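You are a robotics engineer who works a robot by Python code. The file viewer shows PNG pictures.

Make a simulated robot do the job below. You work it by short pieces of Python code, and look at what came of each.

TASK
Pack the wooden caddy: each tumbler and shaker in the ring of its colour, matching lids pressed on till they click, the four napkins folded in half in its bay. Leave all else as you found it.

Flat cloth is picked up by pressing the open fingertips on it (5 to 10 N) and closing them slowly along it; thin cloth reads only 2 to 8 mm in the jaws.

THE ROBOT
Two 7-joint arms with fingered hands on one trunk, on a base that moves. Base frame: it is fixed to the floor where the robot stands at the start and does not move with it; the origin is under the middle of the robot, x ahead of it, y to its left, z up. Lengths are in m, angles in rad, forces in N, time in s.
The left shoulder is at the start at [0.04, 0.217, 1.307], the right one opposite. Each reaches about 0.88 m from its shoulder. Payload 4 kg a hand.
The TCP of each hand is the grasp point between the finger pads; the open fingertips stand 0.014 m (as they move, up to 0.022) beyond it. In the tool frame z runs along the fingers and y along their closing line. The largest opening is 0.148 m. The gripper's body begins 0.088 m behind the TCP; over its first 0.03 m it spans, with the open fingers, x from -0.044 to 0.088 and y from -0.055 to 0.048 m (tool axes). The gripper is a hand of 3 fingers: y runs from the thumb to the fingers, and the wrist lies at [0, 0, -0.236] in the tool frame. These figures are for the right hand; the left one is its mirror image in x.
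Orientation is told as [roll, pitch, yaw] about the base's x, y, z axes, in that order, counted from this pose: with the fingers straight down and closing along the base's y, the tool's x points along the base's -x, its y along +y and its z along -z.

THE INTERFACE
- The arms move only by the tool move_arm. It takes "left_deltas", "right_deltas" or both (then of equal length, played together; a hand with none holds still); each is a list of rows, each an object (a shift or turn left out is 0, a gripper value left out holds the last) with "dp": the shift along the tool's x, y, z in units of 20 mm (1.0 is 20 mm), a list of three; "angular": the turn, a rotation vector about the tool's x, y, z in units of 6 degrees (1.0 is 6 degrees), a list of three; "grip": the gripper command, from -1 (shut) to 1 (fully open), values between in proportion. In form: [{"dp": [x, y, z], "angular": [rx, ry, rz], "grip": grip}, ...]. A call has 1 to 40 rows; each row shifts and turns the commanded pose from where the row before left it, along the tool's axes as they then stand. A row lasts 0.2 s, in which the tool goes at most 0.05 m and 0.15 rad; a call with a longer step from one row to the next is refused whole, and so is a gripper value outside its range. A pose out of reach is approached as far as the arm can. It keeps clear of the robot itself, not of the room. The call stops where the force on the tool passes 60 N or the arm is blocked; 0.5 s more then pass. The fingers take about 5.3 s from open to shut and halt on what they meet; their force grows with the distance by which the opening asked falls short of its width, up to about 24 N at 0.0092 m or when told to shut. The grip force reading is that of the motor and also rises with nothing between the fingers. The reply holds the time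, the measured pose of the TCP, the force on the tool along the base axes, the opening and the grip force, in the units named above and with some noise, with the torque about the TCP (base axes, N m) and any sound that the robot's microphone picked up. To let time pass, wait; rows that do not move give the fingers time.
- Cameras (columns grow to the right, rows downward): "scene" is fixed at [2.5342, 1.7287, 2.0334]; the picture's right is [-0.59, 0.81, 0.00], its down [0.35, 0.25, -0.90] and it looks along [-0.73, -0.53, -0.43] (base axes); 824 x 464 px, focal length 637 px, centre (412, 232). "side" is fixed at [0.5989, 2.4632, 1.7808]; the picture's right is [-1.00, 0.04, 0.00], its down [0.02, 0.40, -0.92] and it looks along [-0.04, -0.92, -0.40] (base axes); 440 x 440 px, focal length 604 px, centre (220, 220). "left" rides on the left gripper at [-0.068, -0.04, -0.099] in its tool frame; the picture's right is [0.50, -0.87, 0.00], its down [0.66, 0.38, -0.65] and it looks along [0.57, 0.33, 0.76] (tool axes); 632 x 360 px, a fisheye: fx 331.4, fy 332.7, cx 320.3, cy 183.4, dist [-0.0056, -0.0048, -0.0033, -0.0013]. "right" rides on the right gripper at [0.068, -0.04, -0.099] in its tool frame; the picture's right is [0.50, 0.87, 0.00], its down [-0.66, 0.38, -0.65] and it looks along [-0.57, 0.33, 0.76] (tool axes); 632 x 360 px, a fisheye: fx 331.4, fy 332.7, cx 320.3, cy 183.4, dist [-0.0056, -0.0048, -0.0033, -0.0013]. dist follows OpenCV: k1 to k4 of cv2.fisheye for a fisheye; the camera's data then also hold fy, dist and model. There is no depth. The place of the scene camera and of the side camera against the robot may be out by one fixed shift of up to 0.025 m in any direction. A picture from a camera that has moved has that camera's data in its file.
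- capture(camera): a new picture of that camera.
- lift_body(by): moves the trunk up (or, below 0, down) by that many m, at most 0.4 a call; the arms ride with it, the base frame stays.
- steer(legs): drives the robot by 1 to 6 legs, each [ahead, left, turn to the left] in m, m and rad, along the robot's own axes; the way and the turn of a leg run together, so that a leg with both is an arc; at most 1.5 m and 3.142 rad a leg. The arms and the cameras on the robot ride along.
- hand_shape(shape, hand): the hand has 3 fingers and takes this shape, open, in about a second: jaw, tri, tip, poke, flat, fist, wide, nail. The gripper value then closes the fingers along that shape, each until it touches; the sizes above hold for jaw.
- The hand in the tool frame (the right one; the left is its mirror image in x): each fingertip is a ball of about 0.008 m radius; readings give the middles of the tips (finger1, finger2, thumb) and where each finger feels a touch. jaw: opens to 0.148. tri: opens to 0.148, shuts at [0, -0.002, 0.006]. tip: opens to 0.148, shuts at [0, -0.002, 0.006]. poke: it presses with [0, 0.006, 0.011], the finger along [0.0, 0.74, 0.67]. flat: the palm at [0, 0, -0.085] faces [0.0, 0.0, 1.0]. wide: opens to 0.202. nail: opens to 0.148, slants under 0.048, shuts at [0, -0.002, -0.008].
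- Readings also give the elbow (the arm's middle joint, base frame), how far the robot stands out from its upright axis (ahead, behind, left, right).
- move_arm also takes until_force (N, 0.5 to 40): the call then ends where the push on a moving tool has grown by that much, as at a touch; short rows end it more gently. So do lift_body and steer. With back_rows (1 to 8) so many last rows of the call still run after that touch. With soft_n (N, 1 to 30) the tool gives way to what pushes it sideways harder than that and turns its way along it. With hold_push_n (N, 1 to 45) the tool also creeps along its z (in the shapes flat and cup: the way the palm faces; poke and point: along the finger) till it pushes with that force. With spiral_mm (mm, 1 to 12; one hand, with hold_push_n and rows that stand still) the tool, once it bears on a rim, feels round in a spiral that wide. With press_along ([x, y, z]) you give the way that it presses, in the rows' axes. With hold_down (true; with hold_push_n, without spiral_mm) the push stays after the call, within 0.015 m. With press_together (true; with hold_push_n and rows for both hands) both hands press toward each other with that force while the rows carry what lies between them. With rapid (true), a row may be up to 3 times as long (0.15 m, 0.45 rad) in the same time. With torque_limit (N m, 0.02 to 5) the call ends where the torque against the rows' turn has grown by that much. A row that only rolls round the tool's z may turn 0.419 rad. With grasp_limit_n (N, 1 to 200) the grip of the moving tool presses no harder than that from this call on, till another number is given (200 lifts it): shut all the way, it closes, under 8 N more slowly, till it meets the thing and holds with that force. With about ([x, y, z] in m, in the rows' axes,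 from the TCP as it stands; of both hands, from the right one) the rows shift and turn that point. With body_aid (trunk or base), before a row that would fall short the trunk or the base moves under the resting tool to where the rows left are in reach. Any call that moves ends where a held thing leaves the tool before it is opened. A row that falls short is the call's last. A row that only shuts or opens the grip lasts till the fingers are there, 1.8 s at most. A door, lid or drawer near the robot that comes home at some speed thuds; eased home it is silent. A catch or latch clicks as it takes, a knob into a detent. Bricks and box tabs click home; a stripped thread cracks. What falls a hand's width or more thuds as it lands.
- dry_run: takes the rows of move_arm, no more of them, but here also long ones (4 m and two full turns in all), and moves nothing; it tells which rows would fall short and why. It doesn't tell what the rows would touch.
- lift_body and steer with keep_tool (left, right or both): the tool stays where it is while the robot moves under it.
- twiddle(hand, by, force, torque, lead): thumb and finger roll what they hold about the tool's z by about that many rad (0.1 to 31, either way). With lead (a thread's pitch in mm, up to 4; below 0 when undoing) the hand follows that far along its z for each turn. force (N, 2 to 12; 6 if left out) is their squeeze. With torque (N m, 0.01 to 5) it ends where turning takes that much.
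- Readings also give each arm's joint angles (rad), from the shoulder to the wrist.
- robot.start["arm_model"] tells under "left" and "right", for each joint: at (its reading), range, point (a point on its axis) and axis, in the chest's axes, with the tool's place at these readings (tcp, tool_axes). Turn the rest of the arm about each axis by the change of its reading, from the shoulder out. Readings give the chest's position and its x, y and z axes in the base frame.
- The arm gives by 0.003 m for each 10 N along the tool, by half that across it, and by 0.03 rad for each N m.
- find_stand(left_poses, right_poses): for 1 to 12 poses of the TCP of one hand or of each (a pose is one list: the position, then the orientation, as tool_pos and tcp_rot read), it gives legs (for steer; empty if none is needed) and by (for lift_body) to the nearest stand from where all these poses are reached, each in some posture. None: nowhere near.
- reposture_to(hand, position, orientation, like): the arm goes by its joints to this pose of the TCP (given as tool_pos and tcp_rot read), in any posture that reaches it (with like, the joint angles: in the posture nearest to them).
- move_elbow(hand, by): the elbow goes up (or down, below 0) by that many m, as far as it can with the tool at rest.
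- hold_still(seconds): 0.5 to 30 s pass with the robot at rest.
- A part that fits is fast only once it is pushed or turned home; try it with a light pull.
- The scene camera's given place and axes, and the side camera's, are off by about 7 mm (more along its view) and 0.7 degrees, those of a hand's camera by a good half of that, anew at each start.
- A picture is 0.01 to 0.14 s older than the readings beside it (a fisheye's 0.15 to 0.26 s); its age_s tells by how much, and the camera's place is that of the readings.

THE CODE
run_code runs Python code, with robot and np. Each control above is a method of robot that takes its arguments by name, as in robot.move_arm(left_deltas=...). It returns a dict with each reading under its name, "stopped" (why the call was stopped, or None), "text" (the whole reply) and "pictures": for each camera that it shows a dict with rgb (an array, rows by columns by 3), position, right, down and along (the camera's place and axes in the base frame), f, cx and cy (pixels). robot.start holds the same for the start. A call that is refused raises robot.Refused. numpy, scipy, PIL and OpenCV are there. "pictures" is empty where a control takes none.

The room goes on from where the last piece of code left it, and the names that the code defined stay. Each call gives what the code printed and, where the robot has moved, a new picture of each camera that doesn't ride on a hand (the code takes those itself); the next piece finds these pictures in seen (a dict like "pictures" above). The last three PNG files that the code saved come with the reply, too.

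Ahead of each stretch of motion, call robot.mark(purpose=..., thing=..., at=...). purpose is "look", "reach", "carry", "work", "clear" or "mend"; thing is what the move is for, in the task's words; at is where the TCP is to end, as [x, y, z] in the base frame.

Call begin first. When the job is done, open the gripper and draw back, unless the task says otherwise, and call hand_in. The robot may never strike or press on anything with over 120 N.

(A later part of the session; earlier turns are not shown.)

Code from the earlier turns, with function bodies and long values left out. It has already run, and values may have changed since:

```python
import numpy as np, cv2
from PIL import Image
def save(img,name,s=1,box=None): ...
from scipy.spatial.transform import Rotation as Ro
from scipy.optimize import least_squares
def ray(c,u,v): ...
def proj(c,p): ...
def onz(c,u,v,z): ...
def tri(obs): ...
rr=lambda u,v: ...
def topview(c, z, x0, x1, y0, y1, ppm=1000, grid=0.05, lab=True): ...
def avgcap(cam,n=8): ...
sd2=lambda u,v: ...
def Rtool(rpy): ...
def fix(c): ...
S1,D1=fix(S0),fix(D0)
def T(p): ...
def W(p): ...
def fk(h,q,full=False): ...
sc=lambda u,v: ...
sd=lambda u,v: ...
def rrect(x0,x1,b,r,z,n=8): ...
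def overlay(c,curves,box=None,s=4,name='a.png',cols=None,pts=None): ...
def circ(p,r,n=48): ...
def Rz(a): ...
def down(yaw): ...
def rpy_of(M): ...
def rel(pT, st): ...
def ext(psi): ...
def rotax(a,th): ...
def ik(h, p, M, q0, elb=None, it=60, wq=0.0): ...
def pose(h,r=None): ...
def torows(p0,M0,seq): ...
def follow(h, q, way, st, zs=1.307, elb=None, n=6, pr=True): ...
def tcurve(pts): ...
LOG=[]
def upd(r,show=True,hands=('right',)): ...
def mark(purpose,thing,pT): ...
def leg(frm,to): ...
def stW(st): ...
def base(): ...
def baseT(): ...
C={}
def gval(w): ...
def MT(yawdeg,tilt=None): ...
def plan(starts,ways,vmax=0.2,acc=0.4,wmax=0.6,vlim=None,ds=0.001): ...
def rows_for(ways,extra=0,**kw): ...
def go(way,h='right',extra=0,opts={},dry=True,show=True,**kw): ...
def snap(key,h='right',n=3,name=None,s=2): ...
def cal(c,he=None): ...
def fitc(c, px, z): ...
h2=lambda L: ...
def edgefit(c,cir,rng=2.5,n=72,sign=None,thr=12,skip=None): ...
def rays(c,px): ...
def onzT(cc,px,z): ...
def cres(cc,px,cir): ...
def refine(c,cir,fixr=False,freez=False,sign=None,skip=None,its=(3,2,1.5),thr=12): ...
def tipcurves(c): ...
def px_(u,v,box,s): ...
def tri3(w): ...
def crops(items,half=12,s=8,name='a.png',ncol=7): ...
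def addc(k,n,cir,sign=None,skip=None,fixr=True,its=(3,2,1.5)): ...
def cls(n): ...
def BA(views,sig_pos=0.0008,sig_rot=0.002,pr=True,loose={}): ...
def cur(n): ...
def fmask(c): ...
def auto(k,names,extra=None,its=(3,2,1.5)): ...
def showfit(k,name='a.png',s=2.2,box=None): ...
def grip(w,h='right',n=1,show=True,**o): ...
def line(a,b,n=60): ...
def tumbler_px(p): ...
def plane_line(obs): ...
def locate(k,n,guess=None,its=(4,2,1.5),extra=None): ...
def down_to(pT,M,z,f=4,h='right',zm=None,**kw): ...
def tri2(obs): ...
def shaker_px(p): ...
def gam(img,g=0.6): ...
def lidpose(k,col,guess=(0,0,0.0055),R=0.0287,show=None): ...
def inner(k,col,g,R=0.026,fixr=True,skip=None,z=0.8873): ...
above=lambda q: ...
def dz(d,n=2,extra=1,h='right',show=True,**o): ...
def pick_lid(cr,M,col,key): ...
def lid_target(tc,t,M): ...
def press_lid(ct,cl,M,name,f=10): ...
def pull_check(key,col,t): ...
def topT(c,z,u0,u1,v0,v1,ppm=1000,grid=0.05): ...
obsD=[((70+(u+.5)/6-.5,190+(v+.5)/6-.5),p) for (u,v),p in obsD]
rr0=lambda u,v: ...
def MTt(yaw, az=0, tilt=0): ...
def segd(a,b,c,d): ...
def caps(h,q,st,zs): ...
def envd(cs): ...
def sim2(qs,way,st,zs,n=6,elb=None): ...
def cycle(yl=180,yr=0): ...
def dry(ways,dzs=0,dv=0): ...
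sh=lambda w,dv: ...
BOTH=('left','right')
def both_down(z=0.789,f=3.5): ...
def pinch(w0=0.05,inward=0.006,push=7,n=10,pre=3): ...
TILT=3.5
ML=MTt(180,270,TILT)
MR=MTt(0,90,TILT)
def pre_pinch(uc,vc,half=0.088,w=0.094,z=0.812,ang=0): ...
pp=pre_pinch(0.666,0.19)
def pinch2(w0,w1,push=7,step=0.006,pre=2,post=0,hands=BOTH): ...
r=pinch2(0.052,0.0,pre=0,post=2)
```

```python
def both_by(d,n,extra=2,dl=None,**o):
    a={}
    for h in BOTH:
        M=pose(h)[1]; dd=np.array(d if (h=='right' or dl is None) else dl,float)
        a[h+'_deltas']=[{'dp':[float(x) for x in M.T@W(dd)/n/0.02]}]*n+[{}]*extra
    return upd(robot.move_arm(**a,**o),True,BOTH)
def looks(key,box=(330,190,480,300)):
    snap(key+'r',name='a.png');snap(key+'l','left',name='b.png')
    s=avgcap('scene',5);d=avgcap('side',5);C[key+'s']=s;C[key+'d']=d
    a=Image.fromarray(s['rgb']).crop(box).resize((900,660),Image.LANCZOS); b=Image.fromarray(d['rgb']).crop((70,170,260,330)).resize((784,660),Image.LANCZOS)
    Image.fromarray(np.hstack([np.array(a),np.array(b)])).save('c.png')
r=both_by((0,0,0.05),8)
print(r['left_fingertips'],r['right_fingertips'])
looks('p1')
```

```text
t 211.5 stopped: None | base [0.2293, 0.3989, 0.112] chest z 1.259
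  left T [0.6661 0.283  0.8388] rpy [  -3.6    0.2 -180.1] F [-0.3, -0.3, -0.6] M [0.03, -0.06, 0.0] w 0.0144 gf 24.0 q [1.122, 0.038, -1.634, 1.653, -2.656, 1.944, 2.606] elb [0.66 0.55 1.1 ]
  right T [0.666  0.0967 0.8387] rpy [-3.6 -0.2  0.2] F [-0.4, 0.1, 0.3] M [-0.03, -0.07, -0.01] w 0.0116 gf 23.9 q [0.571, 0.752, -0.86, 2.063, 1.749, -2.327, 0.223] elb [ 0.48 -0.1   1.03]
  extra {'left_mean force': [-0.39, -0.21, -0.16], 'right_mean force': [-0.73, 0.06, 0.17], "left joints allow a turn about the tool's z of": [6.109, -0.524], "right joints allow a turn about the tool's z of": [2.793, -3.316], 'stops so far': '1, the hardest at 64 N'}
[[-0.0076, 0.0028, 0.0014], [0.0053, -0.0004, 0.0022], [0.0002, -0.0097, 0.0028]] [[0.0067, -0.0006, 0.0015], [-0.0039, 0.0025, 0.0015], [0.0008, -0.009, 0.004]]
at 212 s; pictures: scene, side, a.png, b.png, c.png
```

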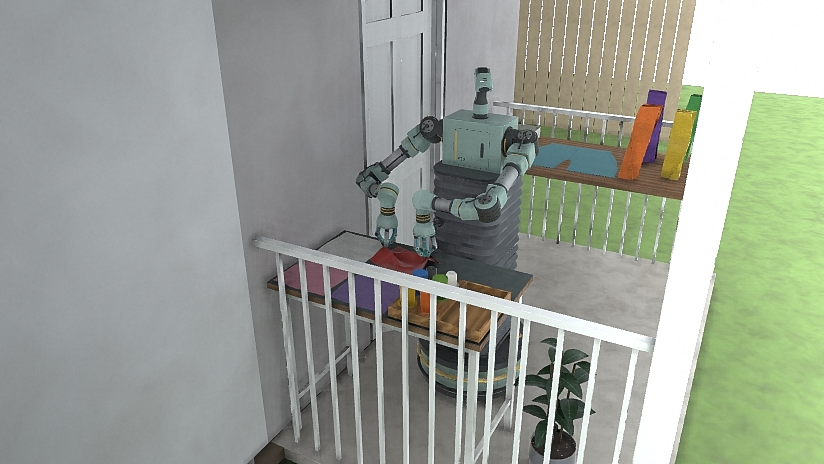

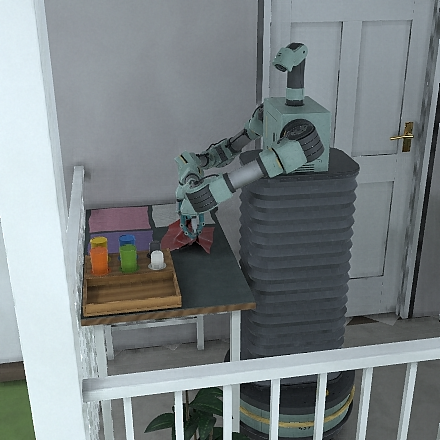

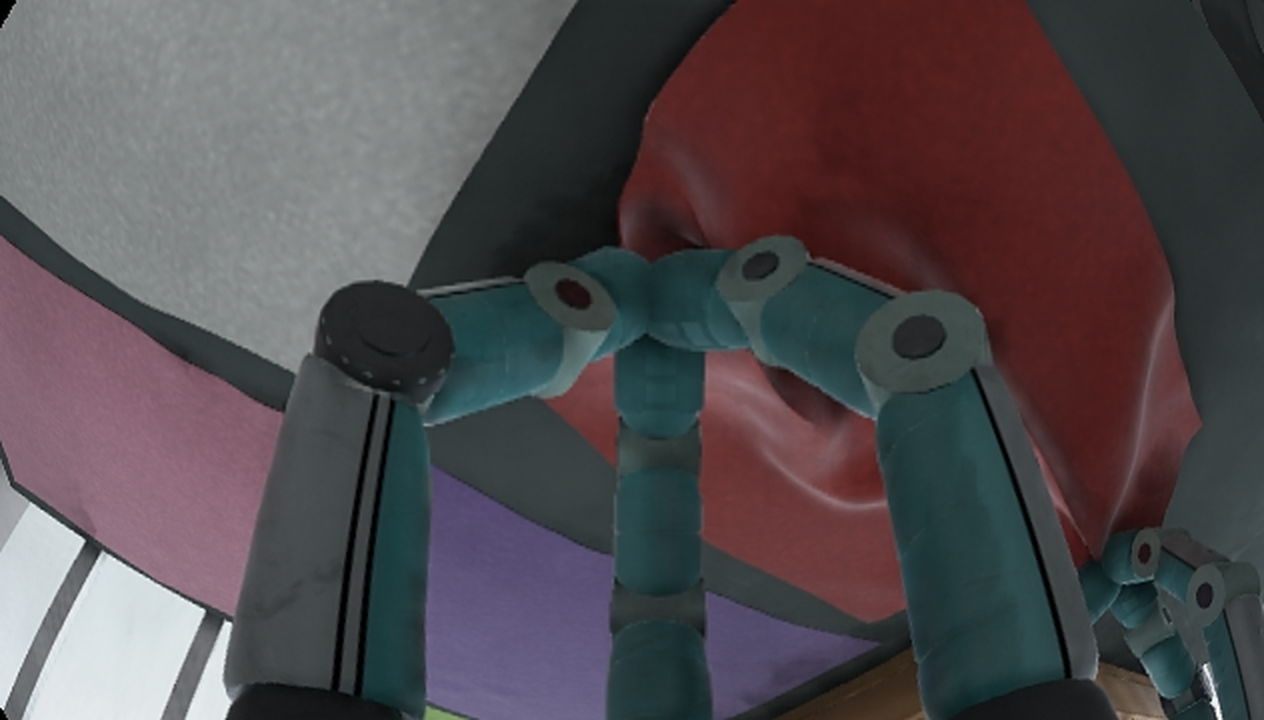

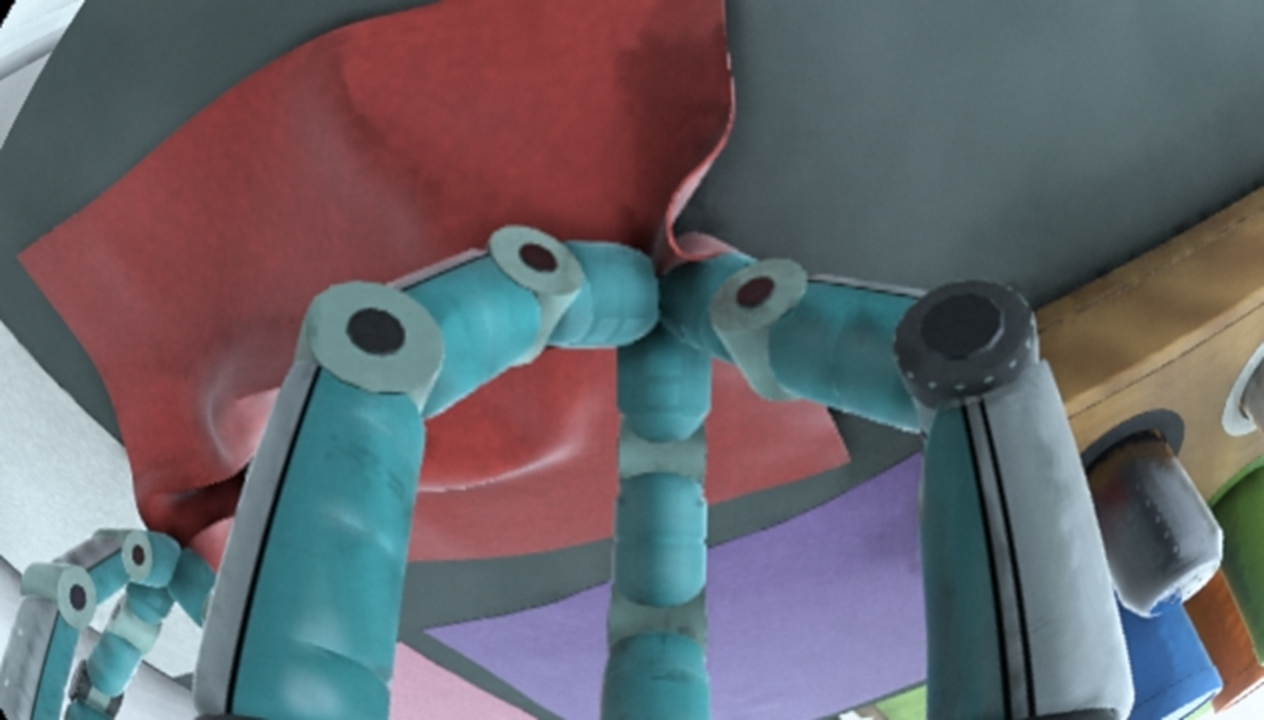

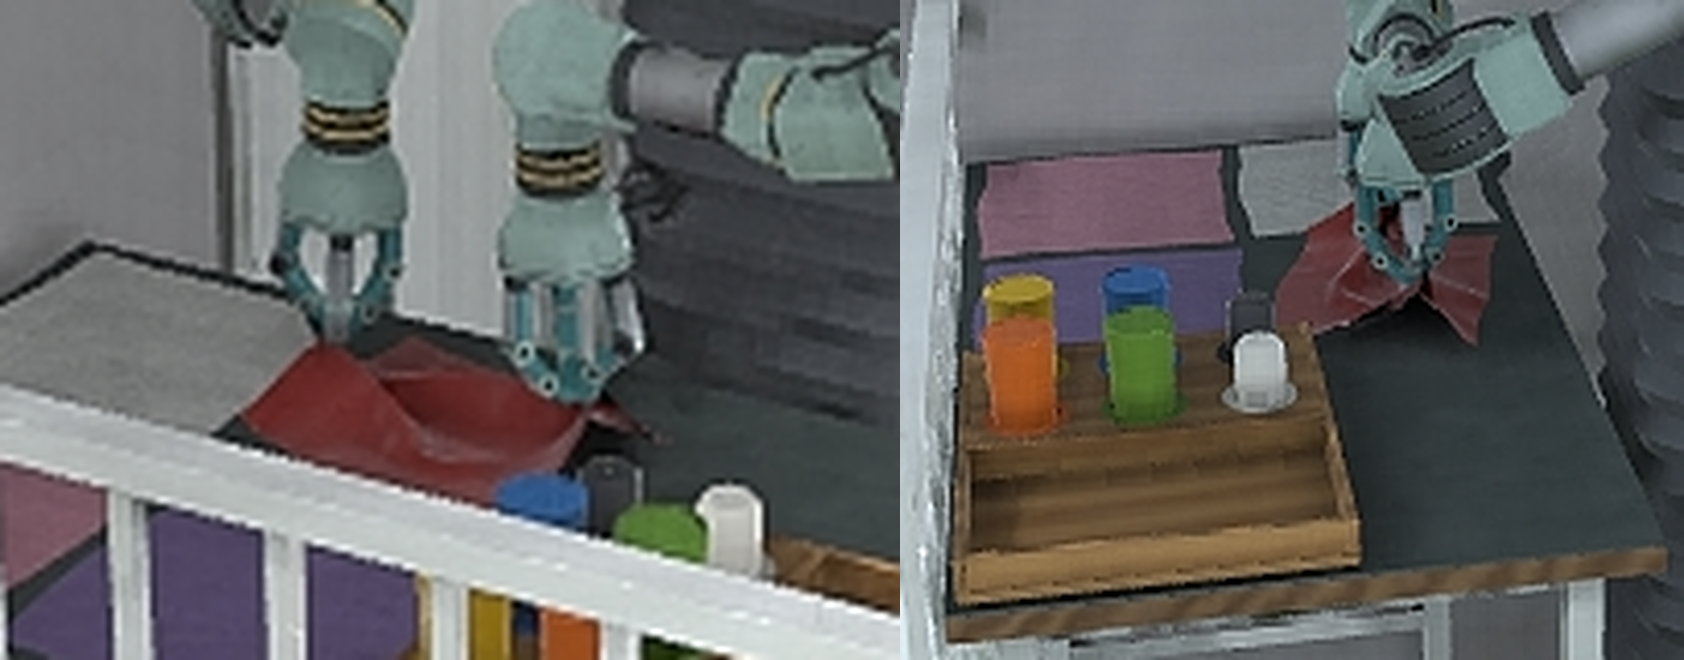

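```python
r=go({'left':[((0.666,0.296,0.88),MT(180)),((0.666,0.304,0.945),MT(180))],'right':[((0.666,0.086,0.88),MT(0)),((0.666,0.080,0.945),MT(0))]},vmax=0.07,extra=3)
looks('p2',(330,170,480,280))
```

```text
rows 12
t 214.5 stopped: None | base [0.2293, 0.3989, 0.112] chest z 1.2596
  left T [0.6663 0.3048 0.9451] rpy [   0.    -0.1 -180. ] F [0.3, -1.4, -0.5] M [0.08, 0.0, 0.0] w 0.0144 gf 23.7 q [1.285, 0.138, -1.503, 1.888, -2.536, 2.075, 2.625] elb [0.69 0.58 1.16]
  right T [0.6659 0.0801 0.9453] rpy [-0.2  0.4 -0.2] F [0.4, 0.8, -0.9] M [-0.02, 0.08, -0.01] w 0.0116 gf 23.9 q [0.852, 0.908, -0.906, 2.187, 2.143, -2.368, 0.379] elb [ 0.51 -0.14  1.11]
  extra {'left_mean force': [0.03, -1.31, -0.54], 'right_mean force': [-0.16, 0.78, -0.53], "left joints allow a turn about the tool's z of": [6.109, -0.524], "right joints allow a turn about the tool's z of": [2.793, -3.665], 'stops so far': '1, the hardest at 64 N'}
at 215 s; pictures: scene, side, a.png, b.png, c.png
```

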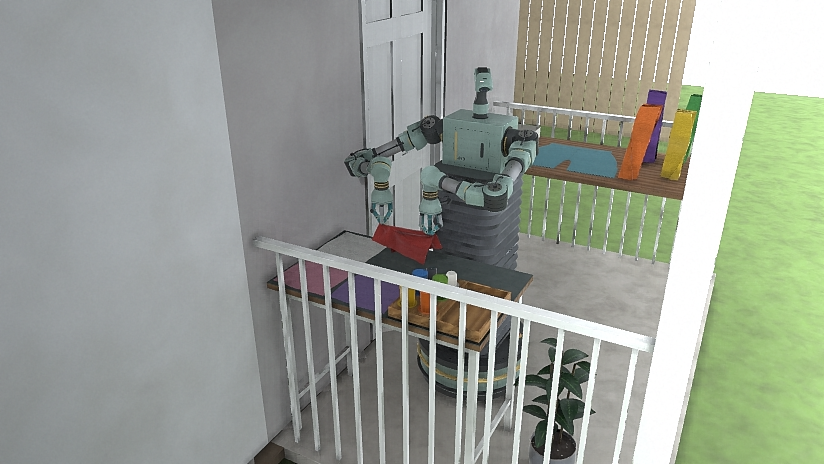

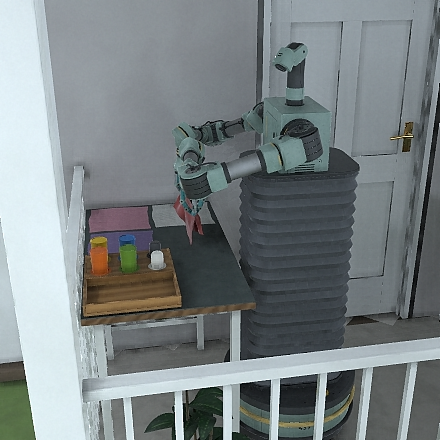

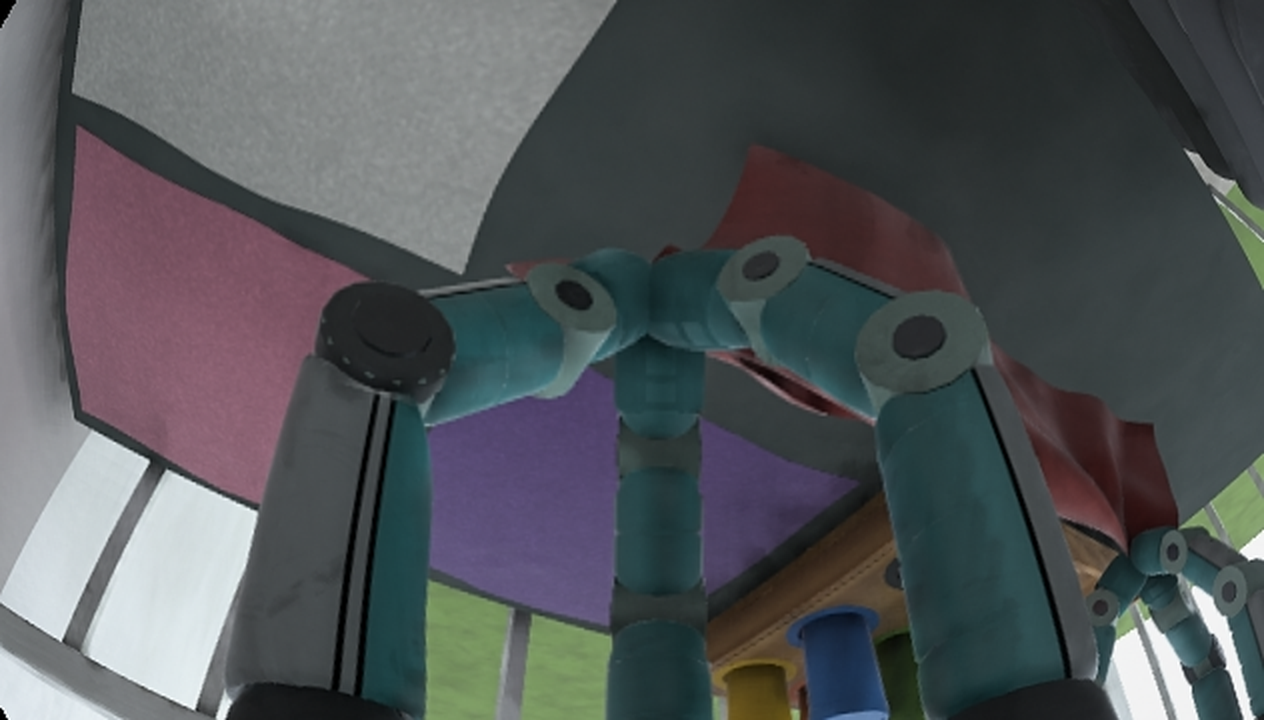

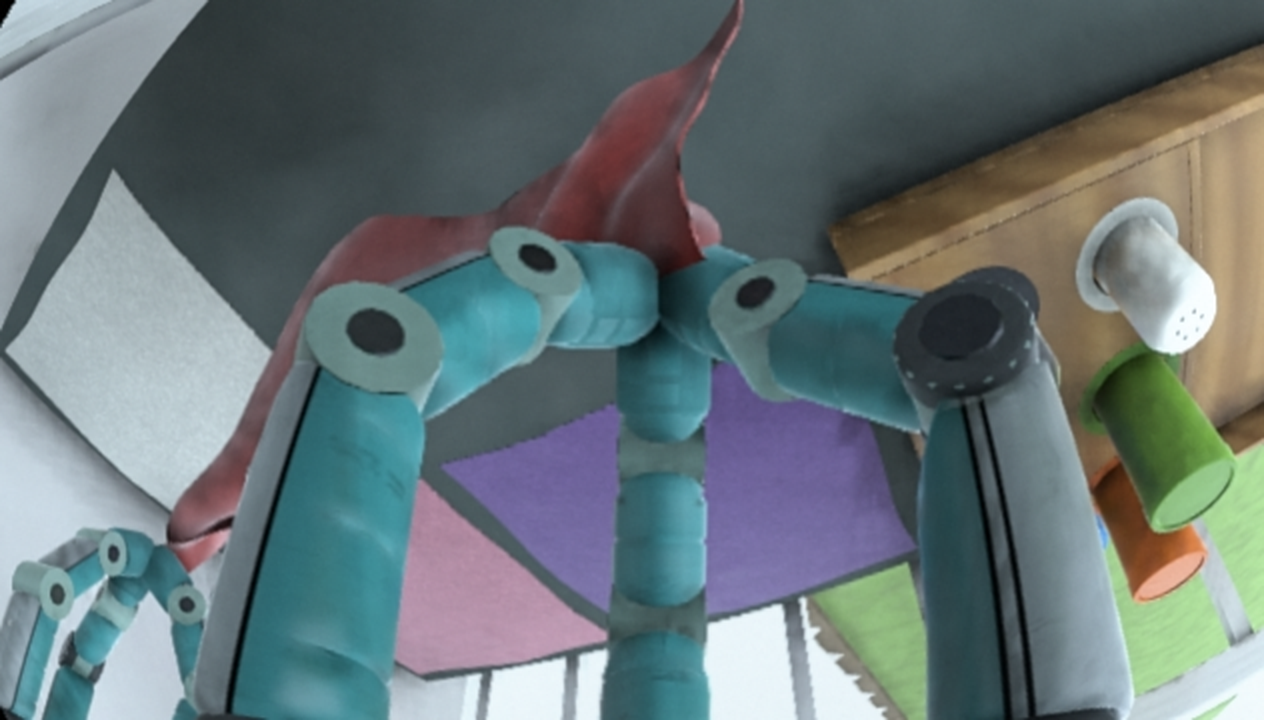

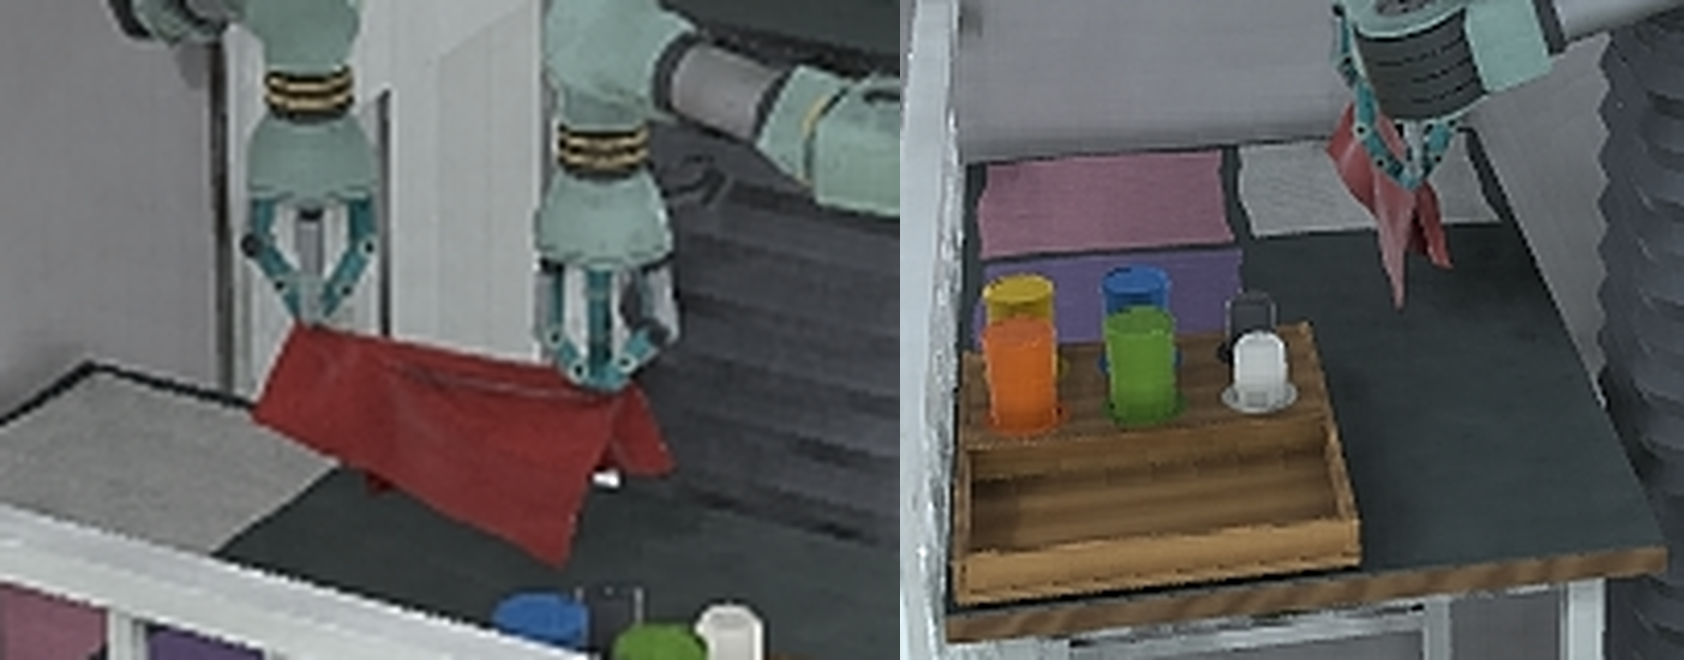

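```python
def recal(c0,obs):
    def mk(x):
        A=np.array([c0['right'],c0['down'],c0['along']]).T; U,_,Vt=np.linalg.svd(A);A=U@Vt@Ro.from_rotvec(x[3:]).as_matrix()
        d=dict(c0); d['position']=np.array(c0['position'])+x[:3]; d['right'],d['down'],d['along']=A.T; return d
    def res(x):
        d=mk(x); return np.r_[np.concatenate([(proj(d,W(p))-uv)/0.4 for uv,p in obs]),x[:3]/0.015,x[3:]/0.015]
    s=least_squares(res,np.zeros(6),loss='soft_l1'); print(s.x,np.round(np.sqrt(np.mean((s.fun[:-6]*0.4)**2)),2)); return mk(s.x)
sd3=lambda u,v:(50+(u+.5)/3-.5,130+(v+.5)/3-.5); sc3=lambda u,v:(230+(u+.5)/3-.5,150+(v+.5)/3-.5); sc4=lambda u,v:(255+(u+.5)/4-.5,210+(v+.5)/4-.5)
tipsR=[(0.4102,0.1084,0.9159),(0.5525,0.1083,0.9163),(0.4817,-0.0152,0.916)];tipsL=[(0.2354,0.6296,0.9575),(0.0932,0.6295,0.9578),(0.1644,0.507,0.9574)]
oD=obsD+[(sd3(475,213),(0.523,-0.213,0.779)),(sd3(617,520),(0.524,0.698,0.779)),(sd3(579,181),T(tipsR[0])),(sd3(477,182),T(tipsR[1])),(sd3(524,150),T(tipsR[2])),(sd3(769,306),T(tipsL[0])),(sd3(898,302),T(tipsL[1]))]
oS=[(sc4(734,179),(0.7156,0.3695,0.8766)),(sc4(811,184),(0.6925,0.4434,0.8766)),(sc4(848,147),(0.601,0.4425,0.8766)),(sc4(948,216),(0.6926,0.5895,0.8766)),(sc4(609,372),(1.0148,0.3905,0.821)),(sc4(690,396),(1.0155,0.4748,0.821)),(sc4(1018,250),(0.6935,0.6635,0.8595)),(sc4(1055,211),(0.596,0.6645,0.8595)),(sc3(346,241),(0.523,-0.213,0.779)),(sc3(909,375),(0.524,0.698,0.779)),(sc3(523,164),T(tipsR[0])),(sc3(462,195),T(tipsR[1])),(sc3(429,162),T(tipsR[2])),(sc3(890,184),T(tipsL[0])),(sc3(933,152),T(tipsL[1])),(sc4(570,137),(0.5355,0.0745,0.78))]
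D2c=recal(D1,oD);S2c=recal(S1,oS)
def fixed(cam,n=5):
    d=dict(S2c if cam=='scene' else D2c); d['rgb']=avgcap(cam,n)['rgb']; d.pop('sm',None); return d
def lk(obs,box=(330,170,480,280)):
    o=[]
    for k,u,v in obs:
        if k=='s': o.append((S2c,box[0]+(u+.5)/6-.5,box[1]+(v+.5)/6-.5))
        elif k=='d': o.append((D2c,70+(u-900+.5)/4.125-.5,170+(v+.5)/4.125-.5))
        else: o.append((cal(C[k]),*h2([(u,v)])[0]))
    p,e=tri(o); return T(p),np.round(np.abs(e).max(),1)
pl=T(pose('left')[0])-[0,0,0.006];pr=T(pose('right')[0])-[0,0,0.006]
for n,o,pp_ in [('FL',[('s',566,569),('d',1399,309)],pl),('NL',[('s',676,468),('d',1450,268),('p2r',1153,424)],pl),('FR',[('s',251,416),('d',1326,150),('p2r',507,266)],pr),('NR',[('s',372,492),('p2r',754,145)],pr)]:
    p,e=lk(o); print(n,p,e,'from pinch',p-pp_,np.linalg.norm(p-pp_).round(3))
s=fixed('scene',10); save(gam(s['rgb'],0.7),'a.png',14,(362,205,452,272))
save(gam(C['p2l']['rgb']),'b.png',4,(60,0,400,300))
```

```text
[ 0.0054  0.0279 -0.0007  0.0045  0.0005  0.0045] 0.62
[-0.0108  0.0379 -0.      0.0017 -0.0135  0.0014] 0.46
FL [0.6774 0.2849 0.7948] 0.8 from pinch [ 0.0111 -0.0199 -0.1443] 0.146
NL [0.6376 0.3497 0.8662] 0.5 from pinch [-0.0287  0.045  -0.0729] 0.09
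FR [0.7154 0.0563 0.8715] 1.2 from pinch [ 0.0495 -0.0238 -0.0678] 0.087
NR [0.661  0.1215 0.8045] 0.2 from pinch [-0.005   0.0414 -0.1348] 0.141
at 215 s; pictures: a.png, b.png
```

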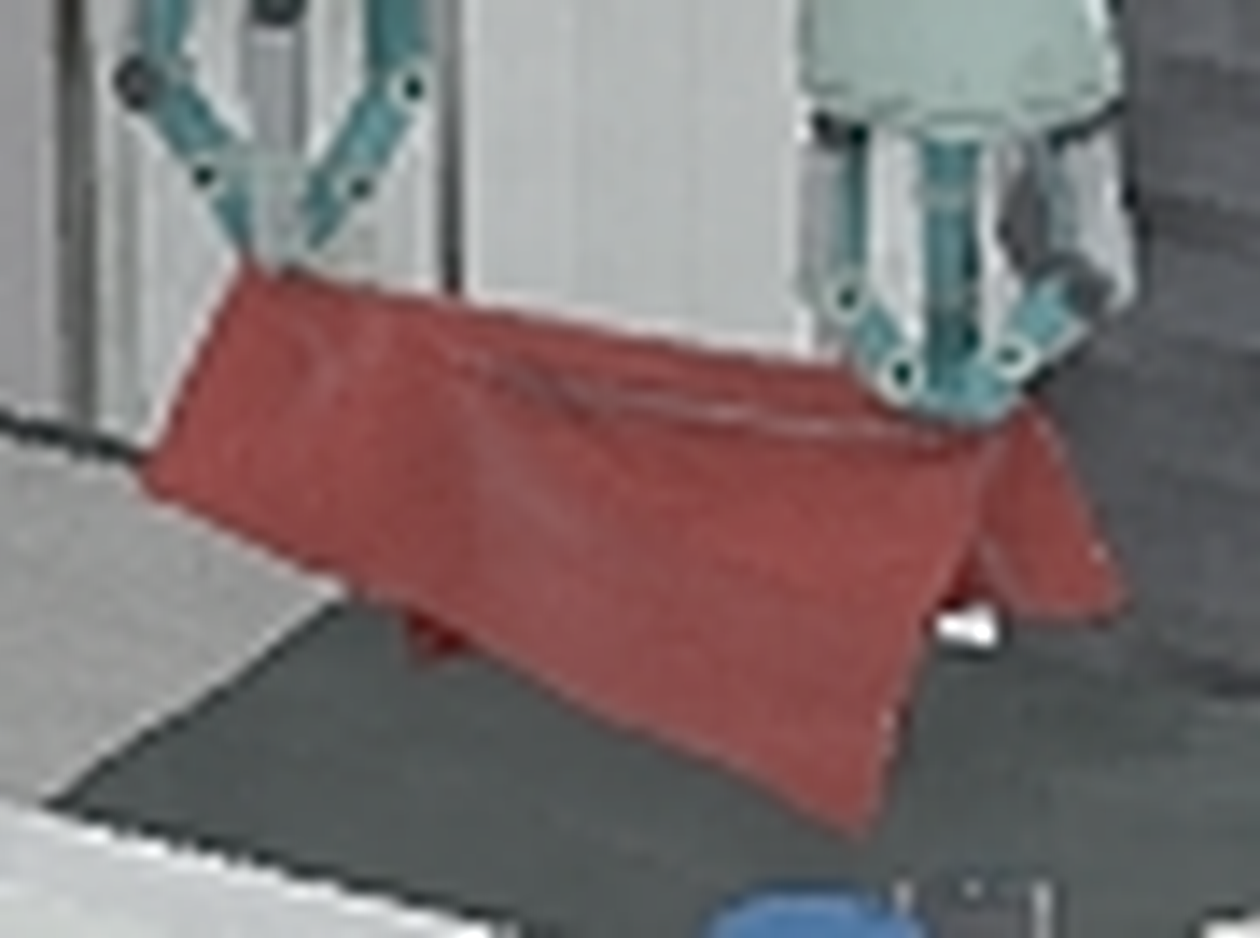

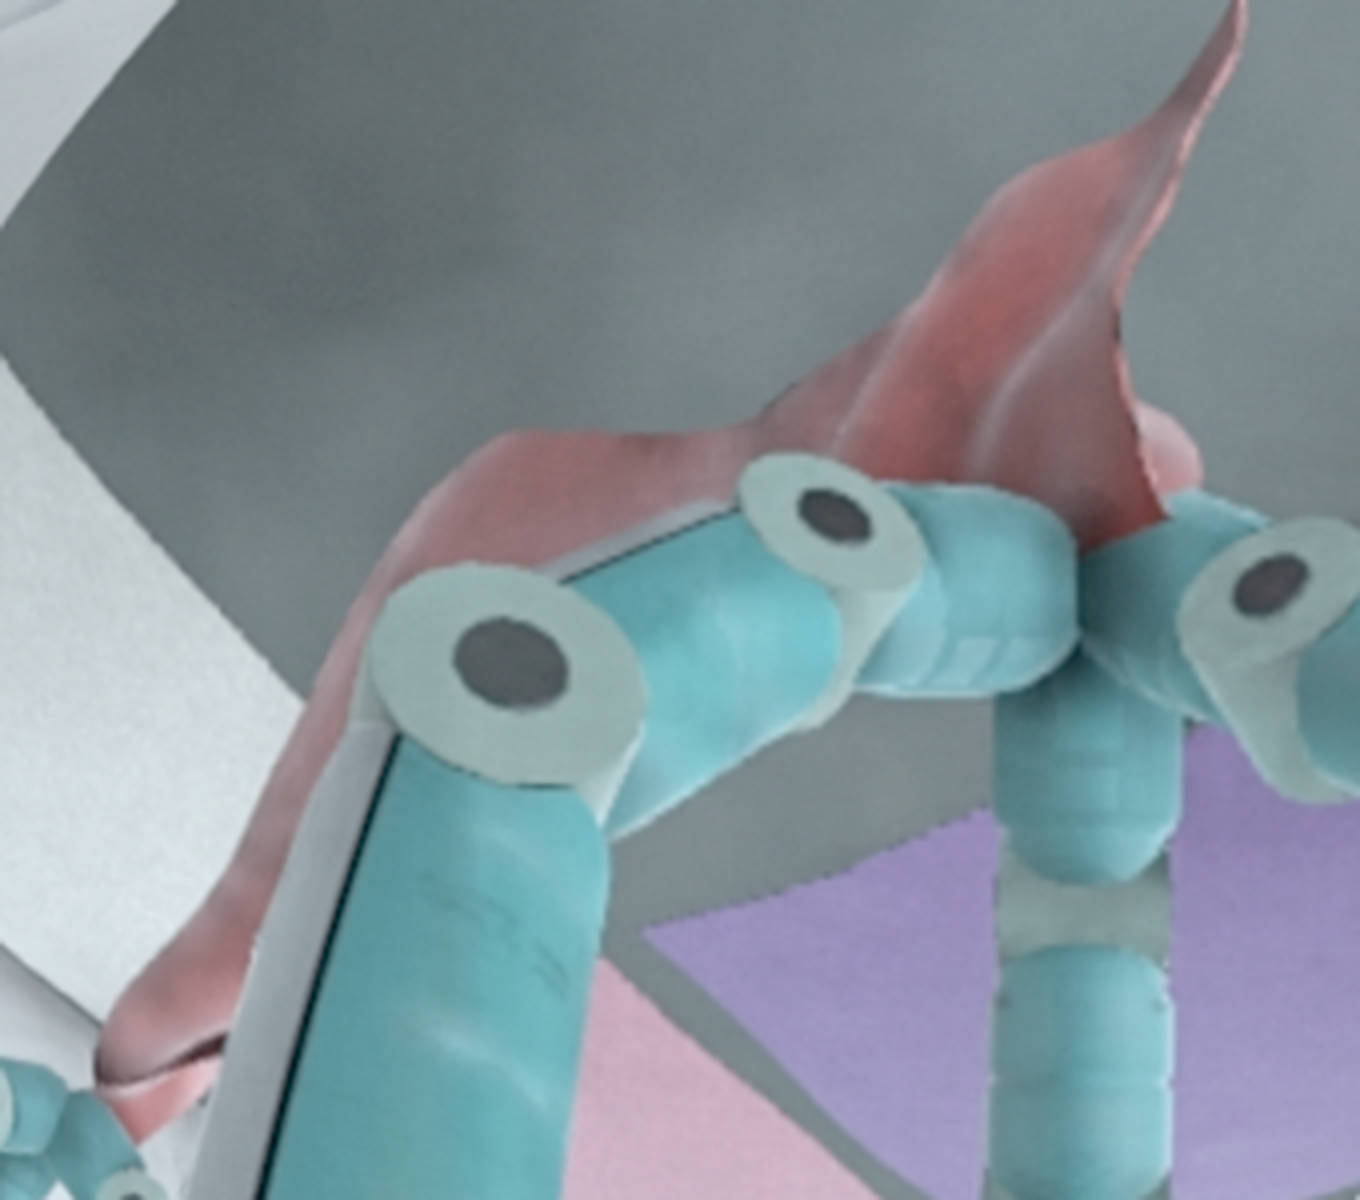

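```python
looks('n9',box=(330,170,480,280))
```

```text
at 215 s; pictures: a.png, b.png, c.png
```

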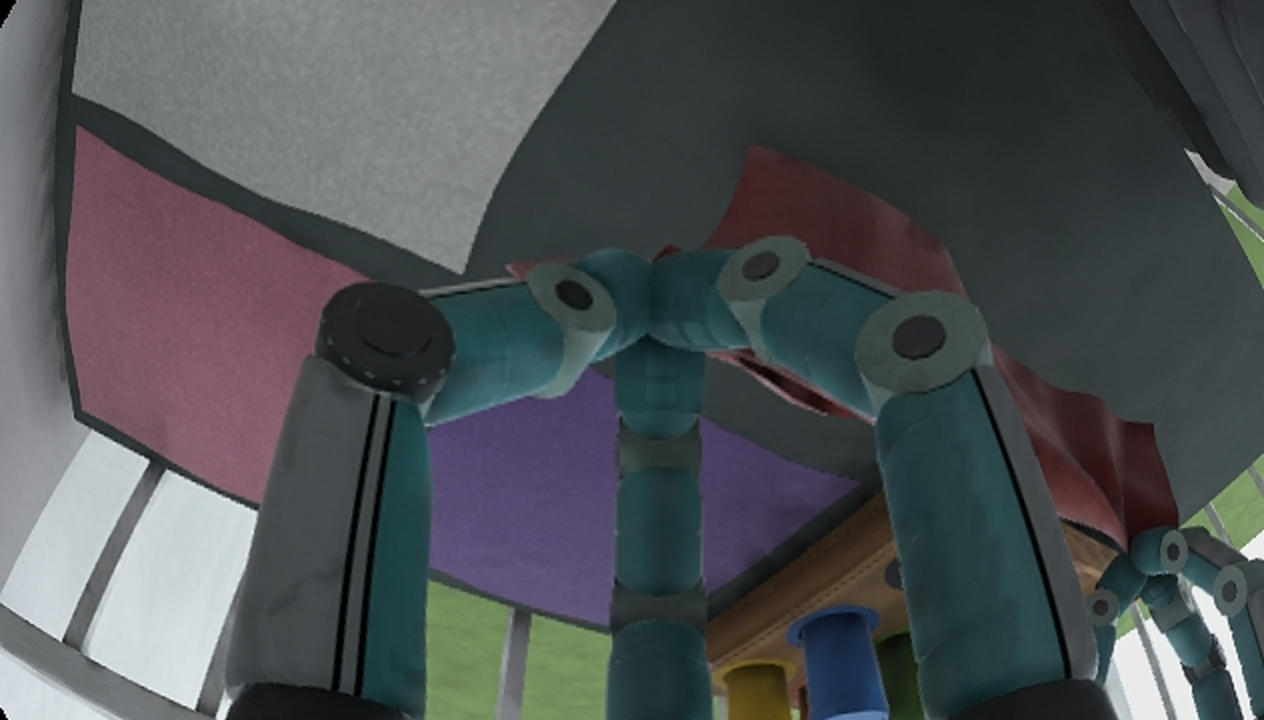

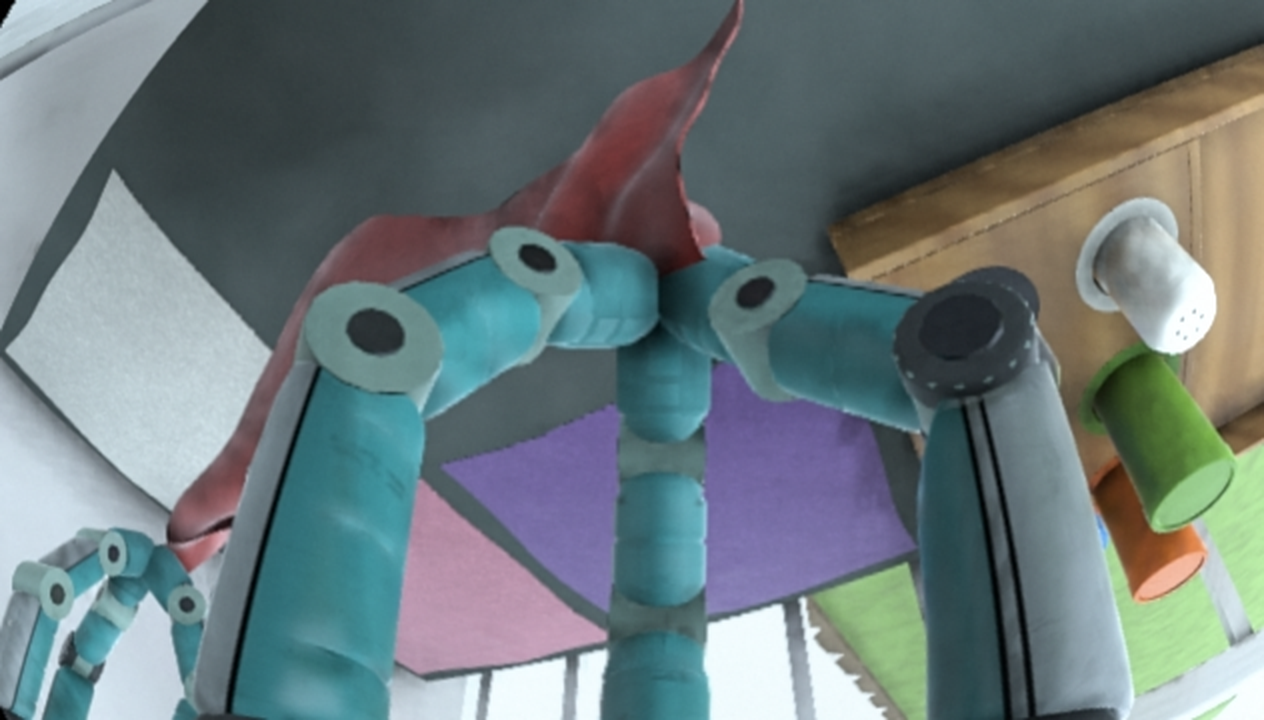

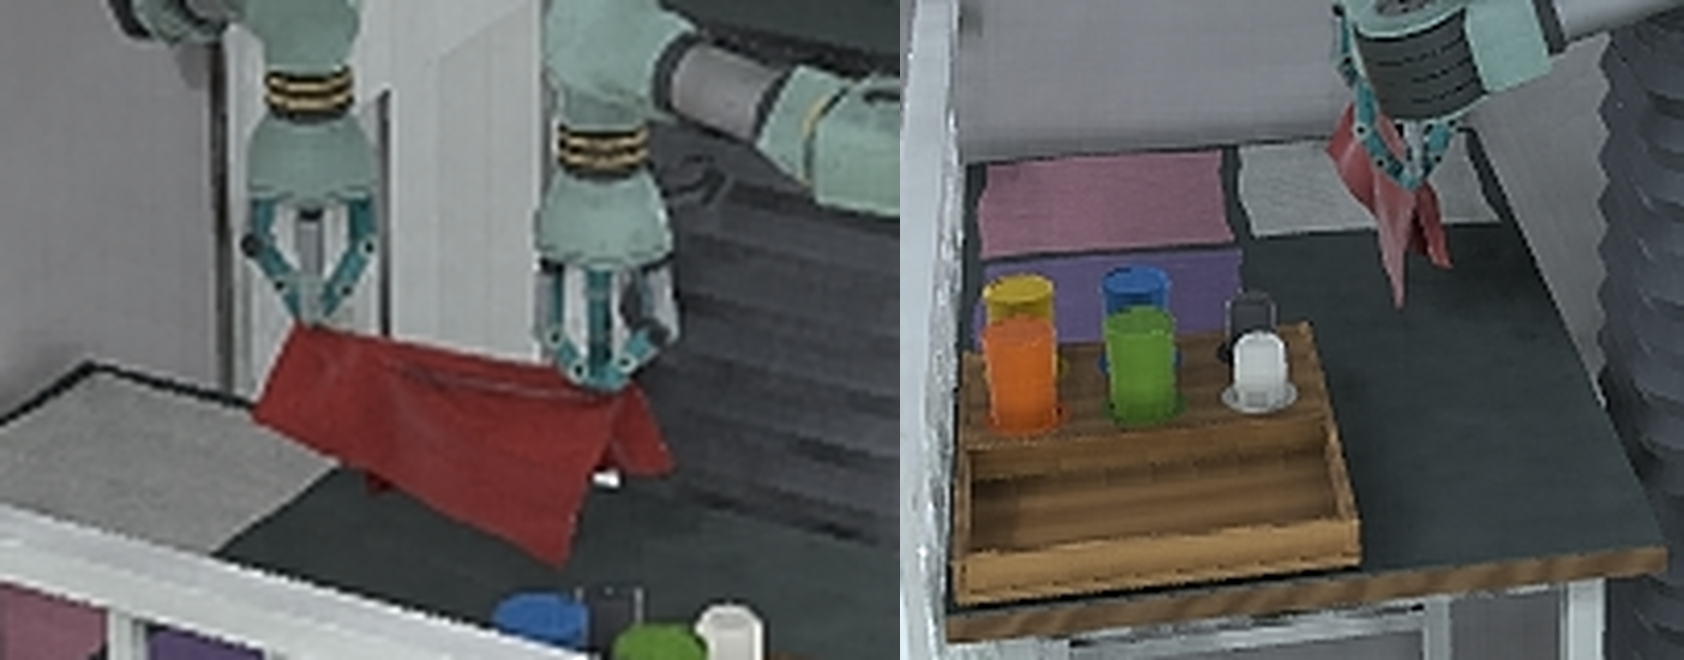

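```python
ks=list(C.keys()); print(ks)
for k in ks[-40:]:
    c=C[k]
    if 'tool' in c: print(k,c['hand'],np.round(T(c['tool'][0]),3),c.get('tips'))
for r in LOG[-14:]:
    print(r.get('time'),r.get('stopped'),[ (np.round(T(r[h+'_tool_pos']),3).tolist(),r[h+'_width'],r[h+'_finger_force'],r[h+'_ft_force']) for h in BOTH])
```

```text
['a', 'b', 'c', '0', 'c2', 'd', 'e', 'f', 'g', 'h', 'i', 'j', 'k', 'l', 'm', 'm2', 'n', 'o', 'o2', 'p', 'q', 'r', 's', 't', 'u', 'v', 'w', 'x', 'x2', 'x3', 'x4', 'y', 'z', 'a2', 'b20', 'b21', 'c3', 'd3', 'e3', 'f30', 'f31', 'g3', 'h3', 'i3', 'j30', 'j31', 'n0', 'n1', 'n2', 'l2', 'n3', 'l3', 'n4', 'l4', 'n5', 'l5', 'n6', 'l6', 'n7', 'l7', 'p1r', 'p1l', 'p1s', 'p1d', 'p2r', 'p2l', 'p2s', 'p2d', 'n9r', 'n9l', 'n9s', 'n9d']
z right [0.587 0.517 0.795] [[0.0287, 0.0168, 0.0055], [-0.0293, 0.0169, 0.0064], [-0.0012, -0.0314, 0.0057]]
a2 right [0.918 0.39  0.92 ] [[0.0287, 0.0168, 0.0055], [-0.0278, 0.0169, 0.0044], [-0.0012, -0.0314, 0.0057]]
b20 right [0.918 0.39  0.905] [[0.0277, 0.0172, 0.0047], [-0.0306, 0.0173, 0.0055], [-0.0012, -0.0314, 0.0057]]
b21 right [0.918 0.39  0.911] [[0.0277, 0.0172, 0.0047], [-0.0306, 0.0173, 0.0055], [-0.0012, -0.0314, 0.0057]]
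c3 right [0.578 0.365 0.817] [[0.0375, 0.022, 0.0058], [-0.0385, 0.0228, 0.0062], [0.0009, -0.044, 0.0063]]
d3 right [0.578 0.365 0.795] [[0.029, 0.0164, 0.0052], [-0.0284, 0.0157, 0.0048], [-0.0001, -0.0325, 0.0055]]
e3 right [1.019 0.475 0.92 ] [[0.029, 0.0164, 0.0052], [-0.0281, 0.0159, 0.0046], [-0.0001, -0.0325, 0.0055]]
f30 right [1.019 0.475 0.905] [[0.029, 0.0164, 0.0052], [-0.0281, 0.0159, 0.0046], [-0.0001, -0.0325, 0.0055]]
f31 right [1.018 0.475 0.911] [[0.029, 0.0164, 0.0052], [-0.0286, 0.0168, 0.0051], [-0.0001, -0.0325, 0.0055]]
g3 right [0.662 0.516 0.818] [[0.0386, 0.022, 0.006], [-0.038, 0.0221, 0.0061], [0.0003, -0.0441, 0.0044]]
h3 right [0.663 0.517 0.795] [[0.0292, 0.0177, 0.0053], [-0.0297, 0.0174, 0.006], [-0.0005, -0.0321, 0.005]]
i3 right [0.917 0.475 0.922] [[0.0285, 0.0162, 0.0046], [-0.0297, 0.0174, 0.006], [-0.0005, -0.0321, 0.005]]
j30 right [0.919 0.476 0.905] [[0.0285, 0.0162, 0.0046], [-0.0284, 0.0161, 0.0051], [-0.0001, -0.0328, 0.0047]]
j31 right [0.918 0.476 0.91 ] [[0.0285, 0.0162, 0.0046], [-0.0284, 0.016, 0.0049], [0.0005, -0.0337, 0.0055]]
n0 right [0.761 0.17  0.954] [[0.0288, 0.016, 0.0062], [-0.0294, 0.0162, 0.006], [0.0002, -0.0332, 0.0059]]
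n1 right [0.756 0.156 0.953] [[0.0288, 0.016, 0.0062], [-0.0294, 0.0162, 0.006], [0.0002, -0.0332, 0.0059]]
n2 right [0.665 0.104 0.818] [[0.0288, 0.016, 0.0062], [-0.0294, 0.0162, 0.006], [0.0002, -0.0332, 0.0059]]
l2 left [0.667 0.277 0.817] [[-0.029, 0.0158, 0.0057], [0.0291, 0.0161, 0.0056], [-0.0004, -0.0325, 0.0065]]
n3 right [0.664 0.105 0.792] [[0.0056, 0.0066, 0.0008], [-0.0054, 0.005, 0.0006], [-0.0006, -0.0015, 0.0031]]
l3 left [0.666 0.275 0.795] [[-0.0084, 0.0039, 0.005], [0.0048, 0.0027, 0.0048], [0.0003, -0.0104, 0.0049]]
n4 right [0.664 0.104 0.812] [[0.0068, 0.0042, 0.008], [-0.0069, 0.0043, 0.0074], [-0.0001, -0.0067, 0.0073]]
l4 left [0.666 0.276 0.813] [[-0.0069, 0.0029, 0.0073], [0.0063, 0.0037, 0.0069], [0.0001, -0.0065, 0.0071]]
n5 right [0.666 0.075 0.797] [[0.0463, 0.0283, 0.0058], [-0.0478, 0.0279, 0.0059], [0.0001, -0.0555, 0.0052]]
l5 left [0.667 0.306 0.797] [[-0.0484, 0.0276, 0.0062], [0.0478, 0.0282, 0.0065], [-0.0001, -0.0544, 0.0062]]
n6 right [0.667 0.083 0.796] [[0.0268, 0.0142, 0.005], [-0.0281, 0.0152, 0.0052], [0.0002, -0.0333, 0.0061]]
l6 left [0.666 0.296 0.795] [[-0.0238, 0.0144, 0.004], [0.0242, 0.0138, 0.0048], [-0.0009, -0.034, 0.0054]]
n7 right [0.667 0.095 0.792] [[0.0044, -0.0006, 0.0004], [-0.0039, 0.0025, 0.0015], [0.0008, -0.009, 0.004]]
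l7 left [0.667 0.284 0.792] [[-0.0063, 0.0024, 0.0017], [0.0063, -0.0002, -0.0006], [0.0, -0.0106, 0.0023]]
p1r right [0.666 0.097 0.839] [[0.0067, -0.0006, 0.0015], [-0.0039, 0.0025, 0.0015], [0.0008, -0.009, 0.004]]
p1l left [0.666 0.283 0.839] [[-0.0076, 0.0028, 0.0014], [0.0053, -0.0004, 0.0022], [0.0002, -0.0097, 0.0028]]
p2r right [0.666 0.08  0.945] [[0.0067, -0.0006, 0.0015], [-0.0039, 0.0025, 0.0015], [0.0008, -0.009, 0.004]]
p2l left [0.666 0.305 0.945] [[-0.0076, 0.0028, 0.0014], [0.0061, 0.0002, 0.0006], [0.0002, -0.0097, 0.0028]]
n9r right [0.666 0.08  0.945] [[0.0067, -0.0006, 0.0015], [-0.0039, 0.0025, 0.0015], [0.0008, -0.009, 0.004]]
n9l left [0.666 0.305 0.945] [[-0.0076, 0.0028, 0.0014], [0.0061, 0.0002, 0.0006], [0.0002, -0.0097, 0.0028]]
180.3 None [([0.47, 0.94, 0.913], 0.148, 0.1, [0.0, -0.3, 0.0]), ([0.755, 0.156, 0.903], 0.0496, 0.0, [-1.1, -0.2, -0.1])]
187.7 None [([0.667, 0.277, 0.817], 0.0484, 0.0, [-0.3, -0.5, 0.2]), ([0.665, 0.104, 0.818], 0.0496, 0.0, [-0.3, -0.2, 0.4])]
189.6 stopped in row 6 (left hand): the force on the tool changed by as much as was asked; the commanded pose now lies on the row's line, as far along as the tool got [([0.667, 0.276, 0.796], 0.0508, 0.1, [-0.4, -0.4, 0.8]), ([0.665, 0.104, 0.796], 0.0504, 0.0, [-0.8, -0.2, 0.7])]
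191.3 stopped in row 4 (left hand): the held thing left the tool; the commanded pose is now the measured one [([0.666, 0.274, 0.796], 0.0436, 0.0, [-0.1, -2.4, 6.1]), ([0.665, 0.105, 0.794], 0.0448, 0.1, [-0.5, 0.2, 5.7])]
192.5 stopped in row 1 (right hand): the held thing left the tool; the commanded pose is now the measured one [([0.666, 0.275, 0.795], 0.038, 0.0, [-0.3, -1.4, 5.8]), ([0.665, 0.106, 0.794], 0.0372, 0.0, [-1.2, 1.1, 5.8])]
193.6 stopped in row 1 (left hand): the held thing left the tool; the commanded pose is now the measured one [([0.666, 0.275, 0.794], 0.0292, 0.0, [-0.1, -1.4, 6.0]), ([0.664, 0.106, 0.794], 0.0292, 0.1, [-1.3, 1.7, 7.0])]
195.5 stopped in row 1 (left hand): the held thing left the tool; the commanded pose is now the measured one [([0.666, 0.275, 0.795], 0.006, 0.0, [-0.7, -0.1, 6.6]), ([0.664, 0.105, 0.792], 0.0088, 23.7, [0.5, -0.8, 0.1])]
197.7 None [([0.666, 0.276, 0.813], 0.0, 3.1, [-0.3, -0.1, -0.6]), ([0.664, 0.104, 0.812], 0.0, 3.6, [-1.2, 0.4, -0.1])]
201.6 None [([0.666, 0.305, 0.812], 0.0944, 0.1, [-0.4, -0.8, 0.2]), ([0.666, 0.075, 0.812], 0.094, 0.1, [-0.8, 0.7, -0.4])]
203.2 stopped in row 4 (left hand): the force on the tool changed by as much as was asked; the commanded pose now lies on the row's line, as far along as the tool got [([0.667, 0.306, 0.797], 0.0944, 0.1, [-0.6, -0.2, 1.8]), ([0.666, 0.075, 0.797], 0.0936, 0.0, [-0.3, 0.5, 1.0])]
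205.6 None [([0.666, 0.296, 0.795], 0.0484, 0.0, [-0.7, 2.0, 5.6]), ([0.667, 0.083, 0.796], 0.0504, 0.0, [-0.9, -3.2, 10.8])]
209.4 None [([0.667, 0.284, 0.792], 0.0176, 24.0, [-0.6, 2.2, 7.6]), ([0.667, 0.095, 0.792], 0.012, 23.4, [0.5, -3.2, 7.7])]
211.5 None [([0.666, 0.283, 0.839], 0.0144, 24.0, [-0.3, -0.3, -0.6]), ([0.666, 0.097, 0.839], 0.0116, 23.9, [-0.4, 0.1, 0.3])]
214.5 None [([0.666, 0.305, 0.945], 0.0144, 23.7, [0.3, -1.4, -0.5]), ([0.666, 0.08, 0.945], 0.0116, 23.9, [0.4, 0.8, -0.9])]
at 215 s; pictures: none, as the robot has not moved
```

```python
def mosaic(keys,name,cols=2,s=1.3):
    ims=[np.array(Image.fromarray(gam(C[k]['rgb']) if False else C[k]['rgb']).resize((int(632*s),int(360*s)),Image.LANCZOS)) for k in keys]
    rows=[np.hstack(ims[i:i+cols]) for i in range(0,len(ims),cols)]
    Image.fromarray(np.vstack(rows)).save(name)
mosaic(['n5','l5','n6','l6'],'a.png')
mosaic(['n7','l7','p1r','p1l'],'b.png')
mosaic(['n2','l2','n3','l3'],'c.png')
```

```text
at 215 s; pictures: a.png, b.png, c.png
```

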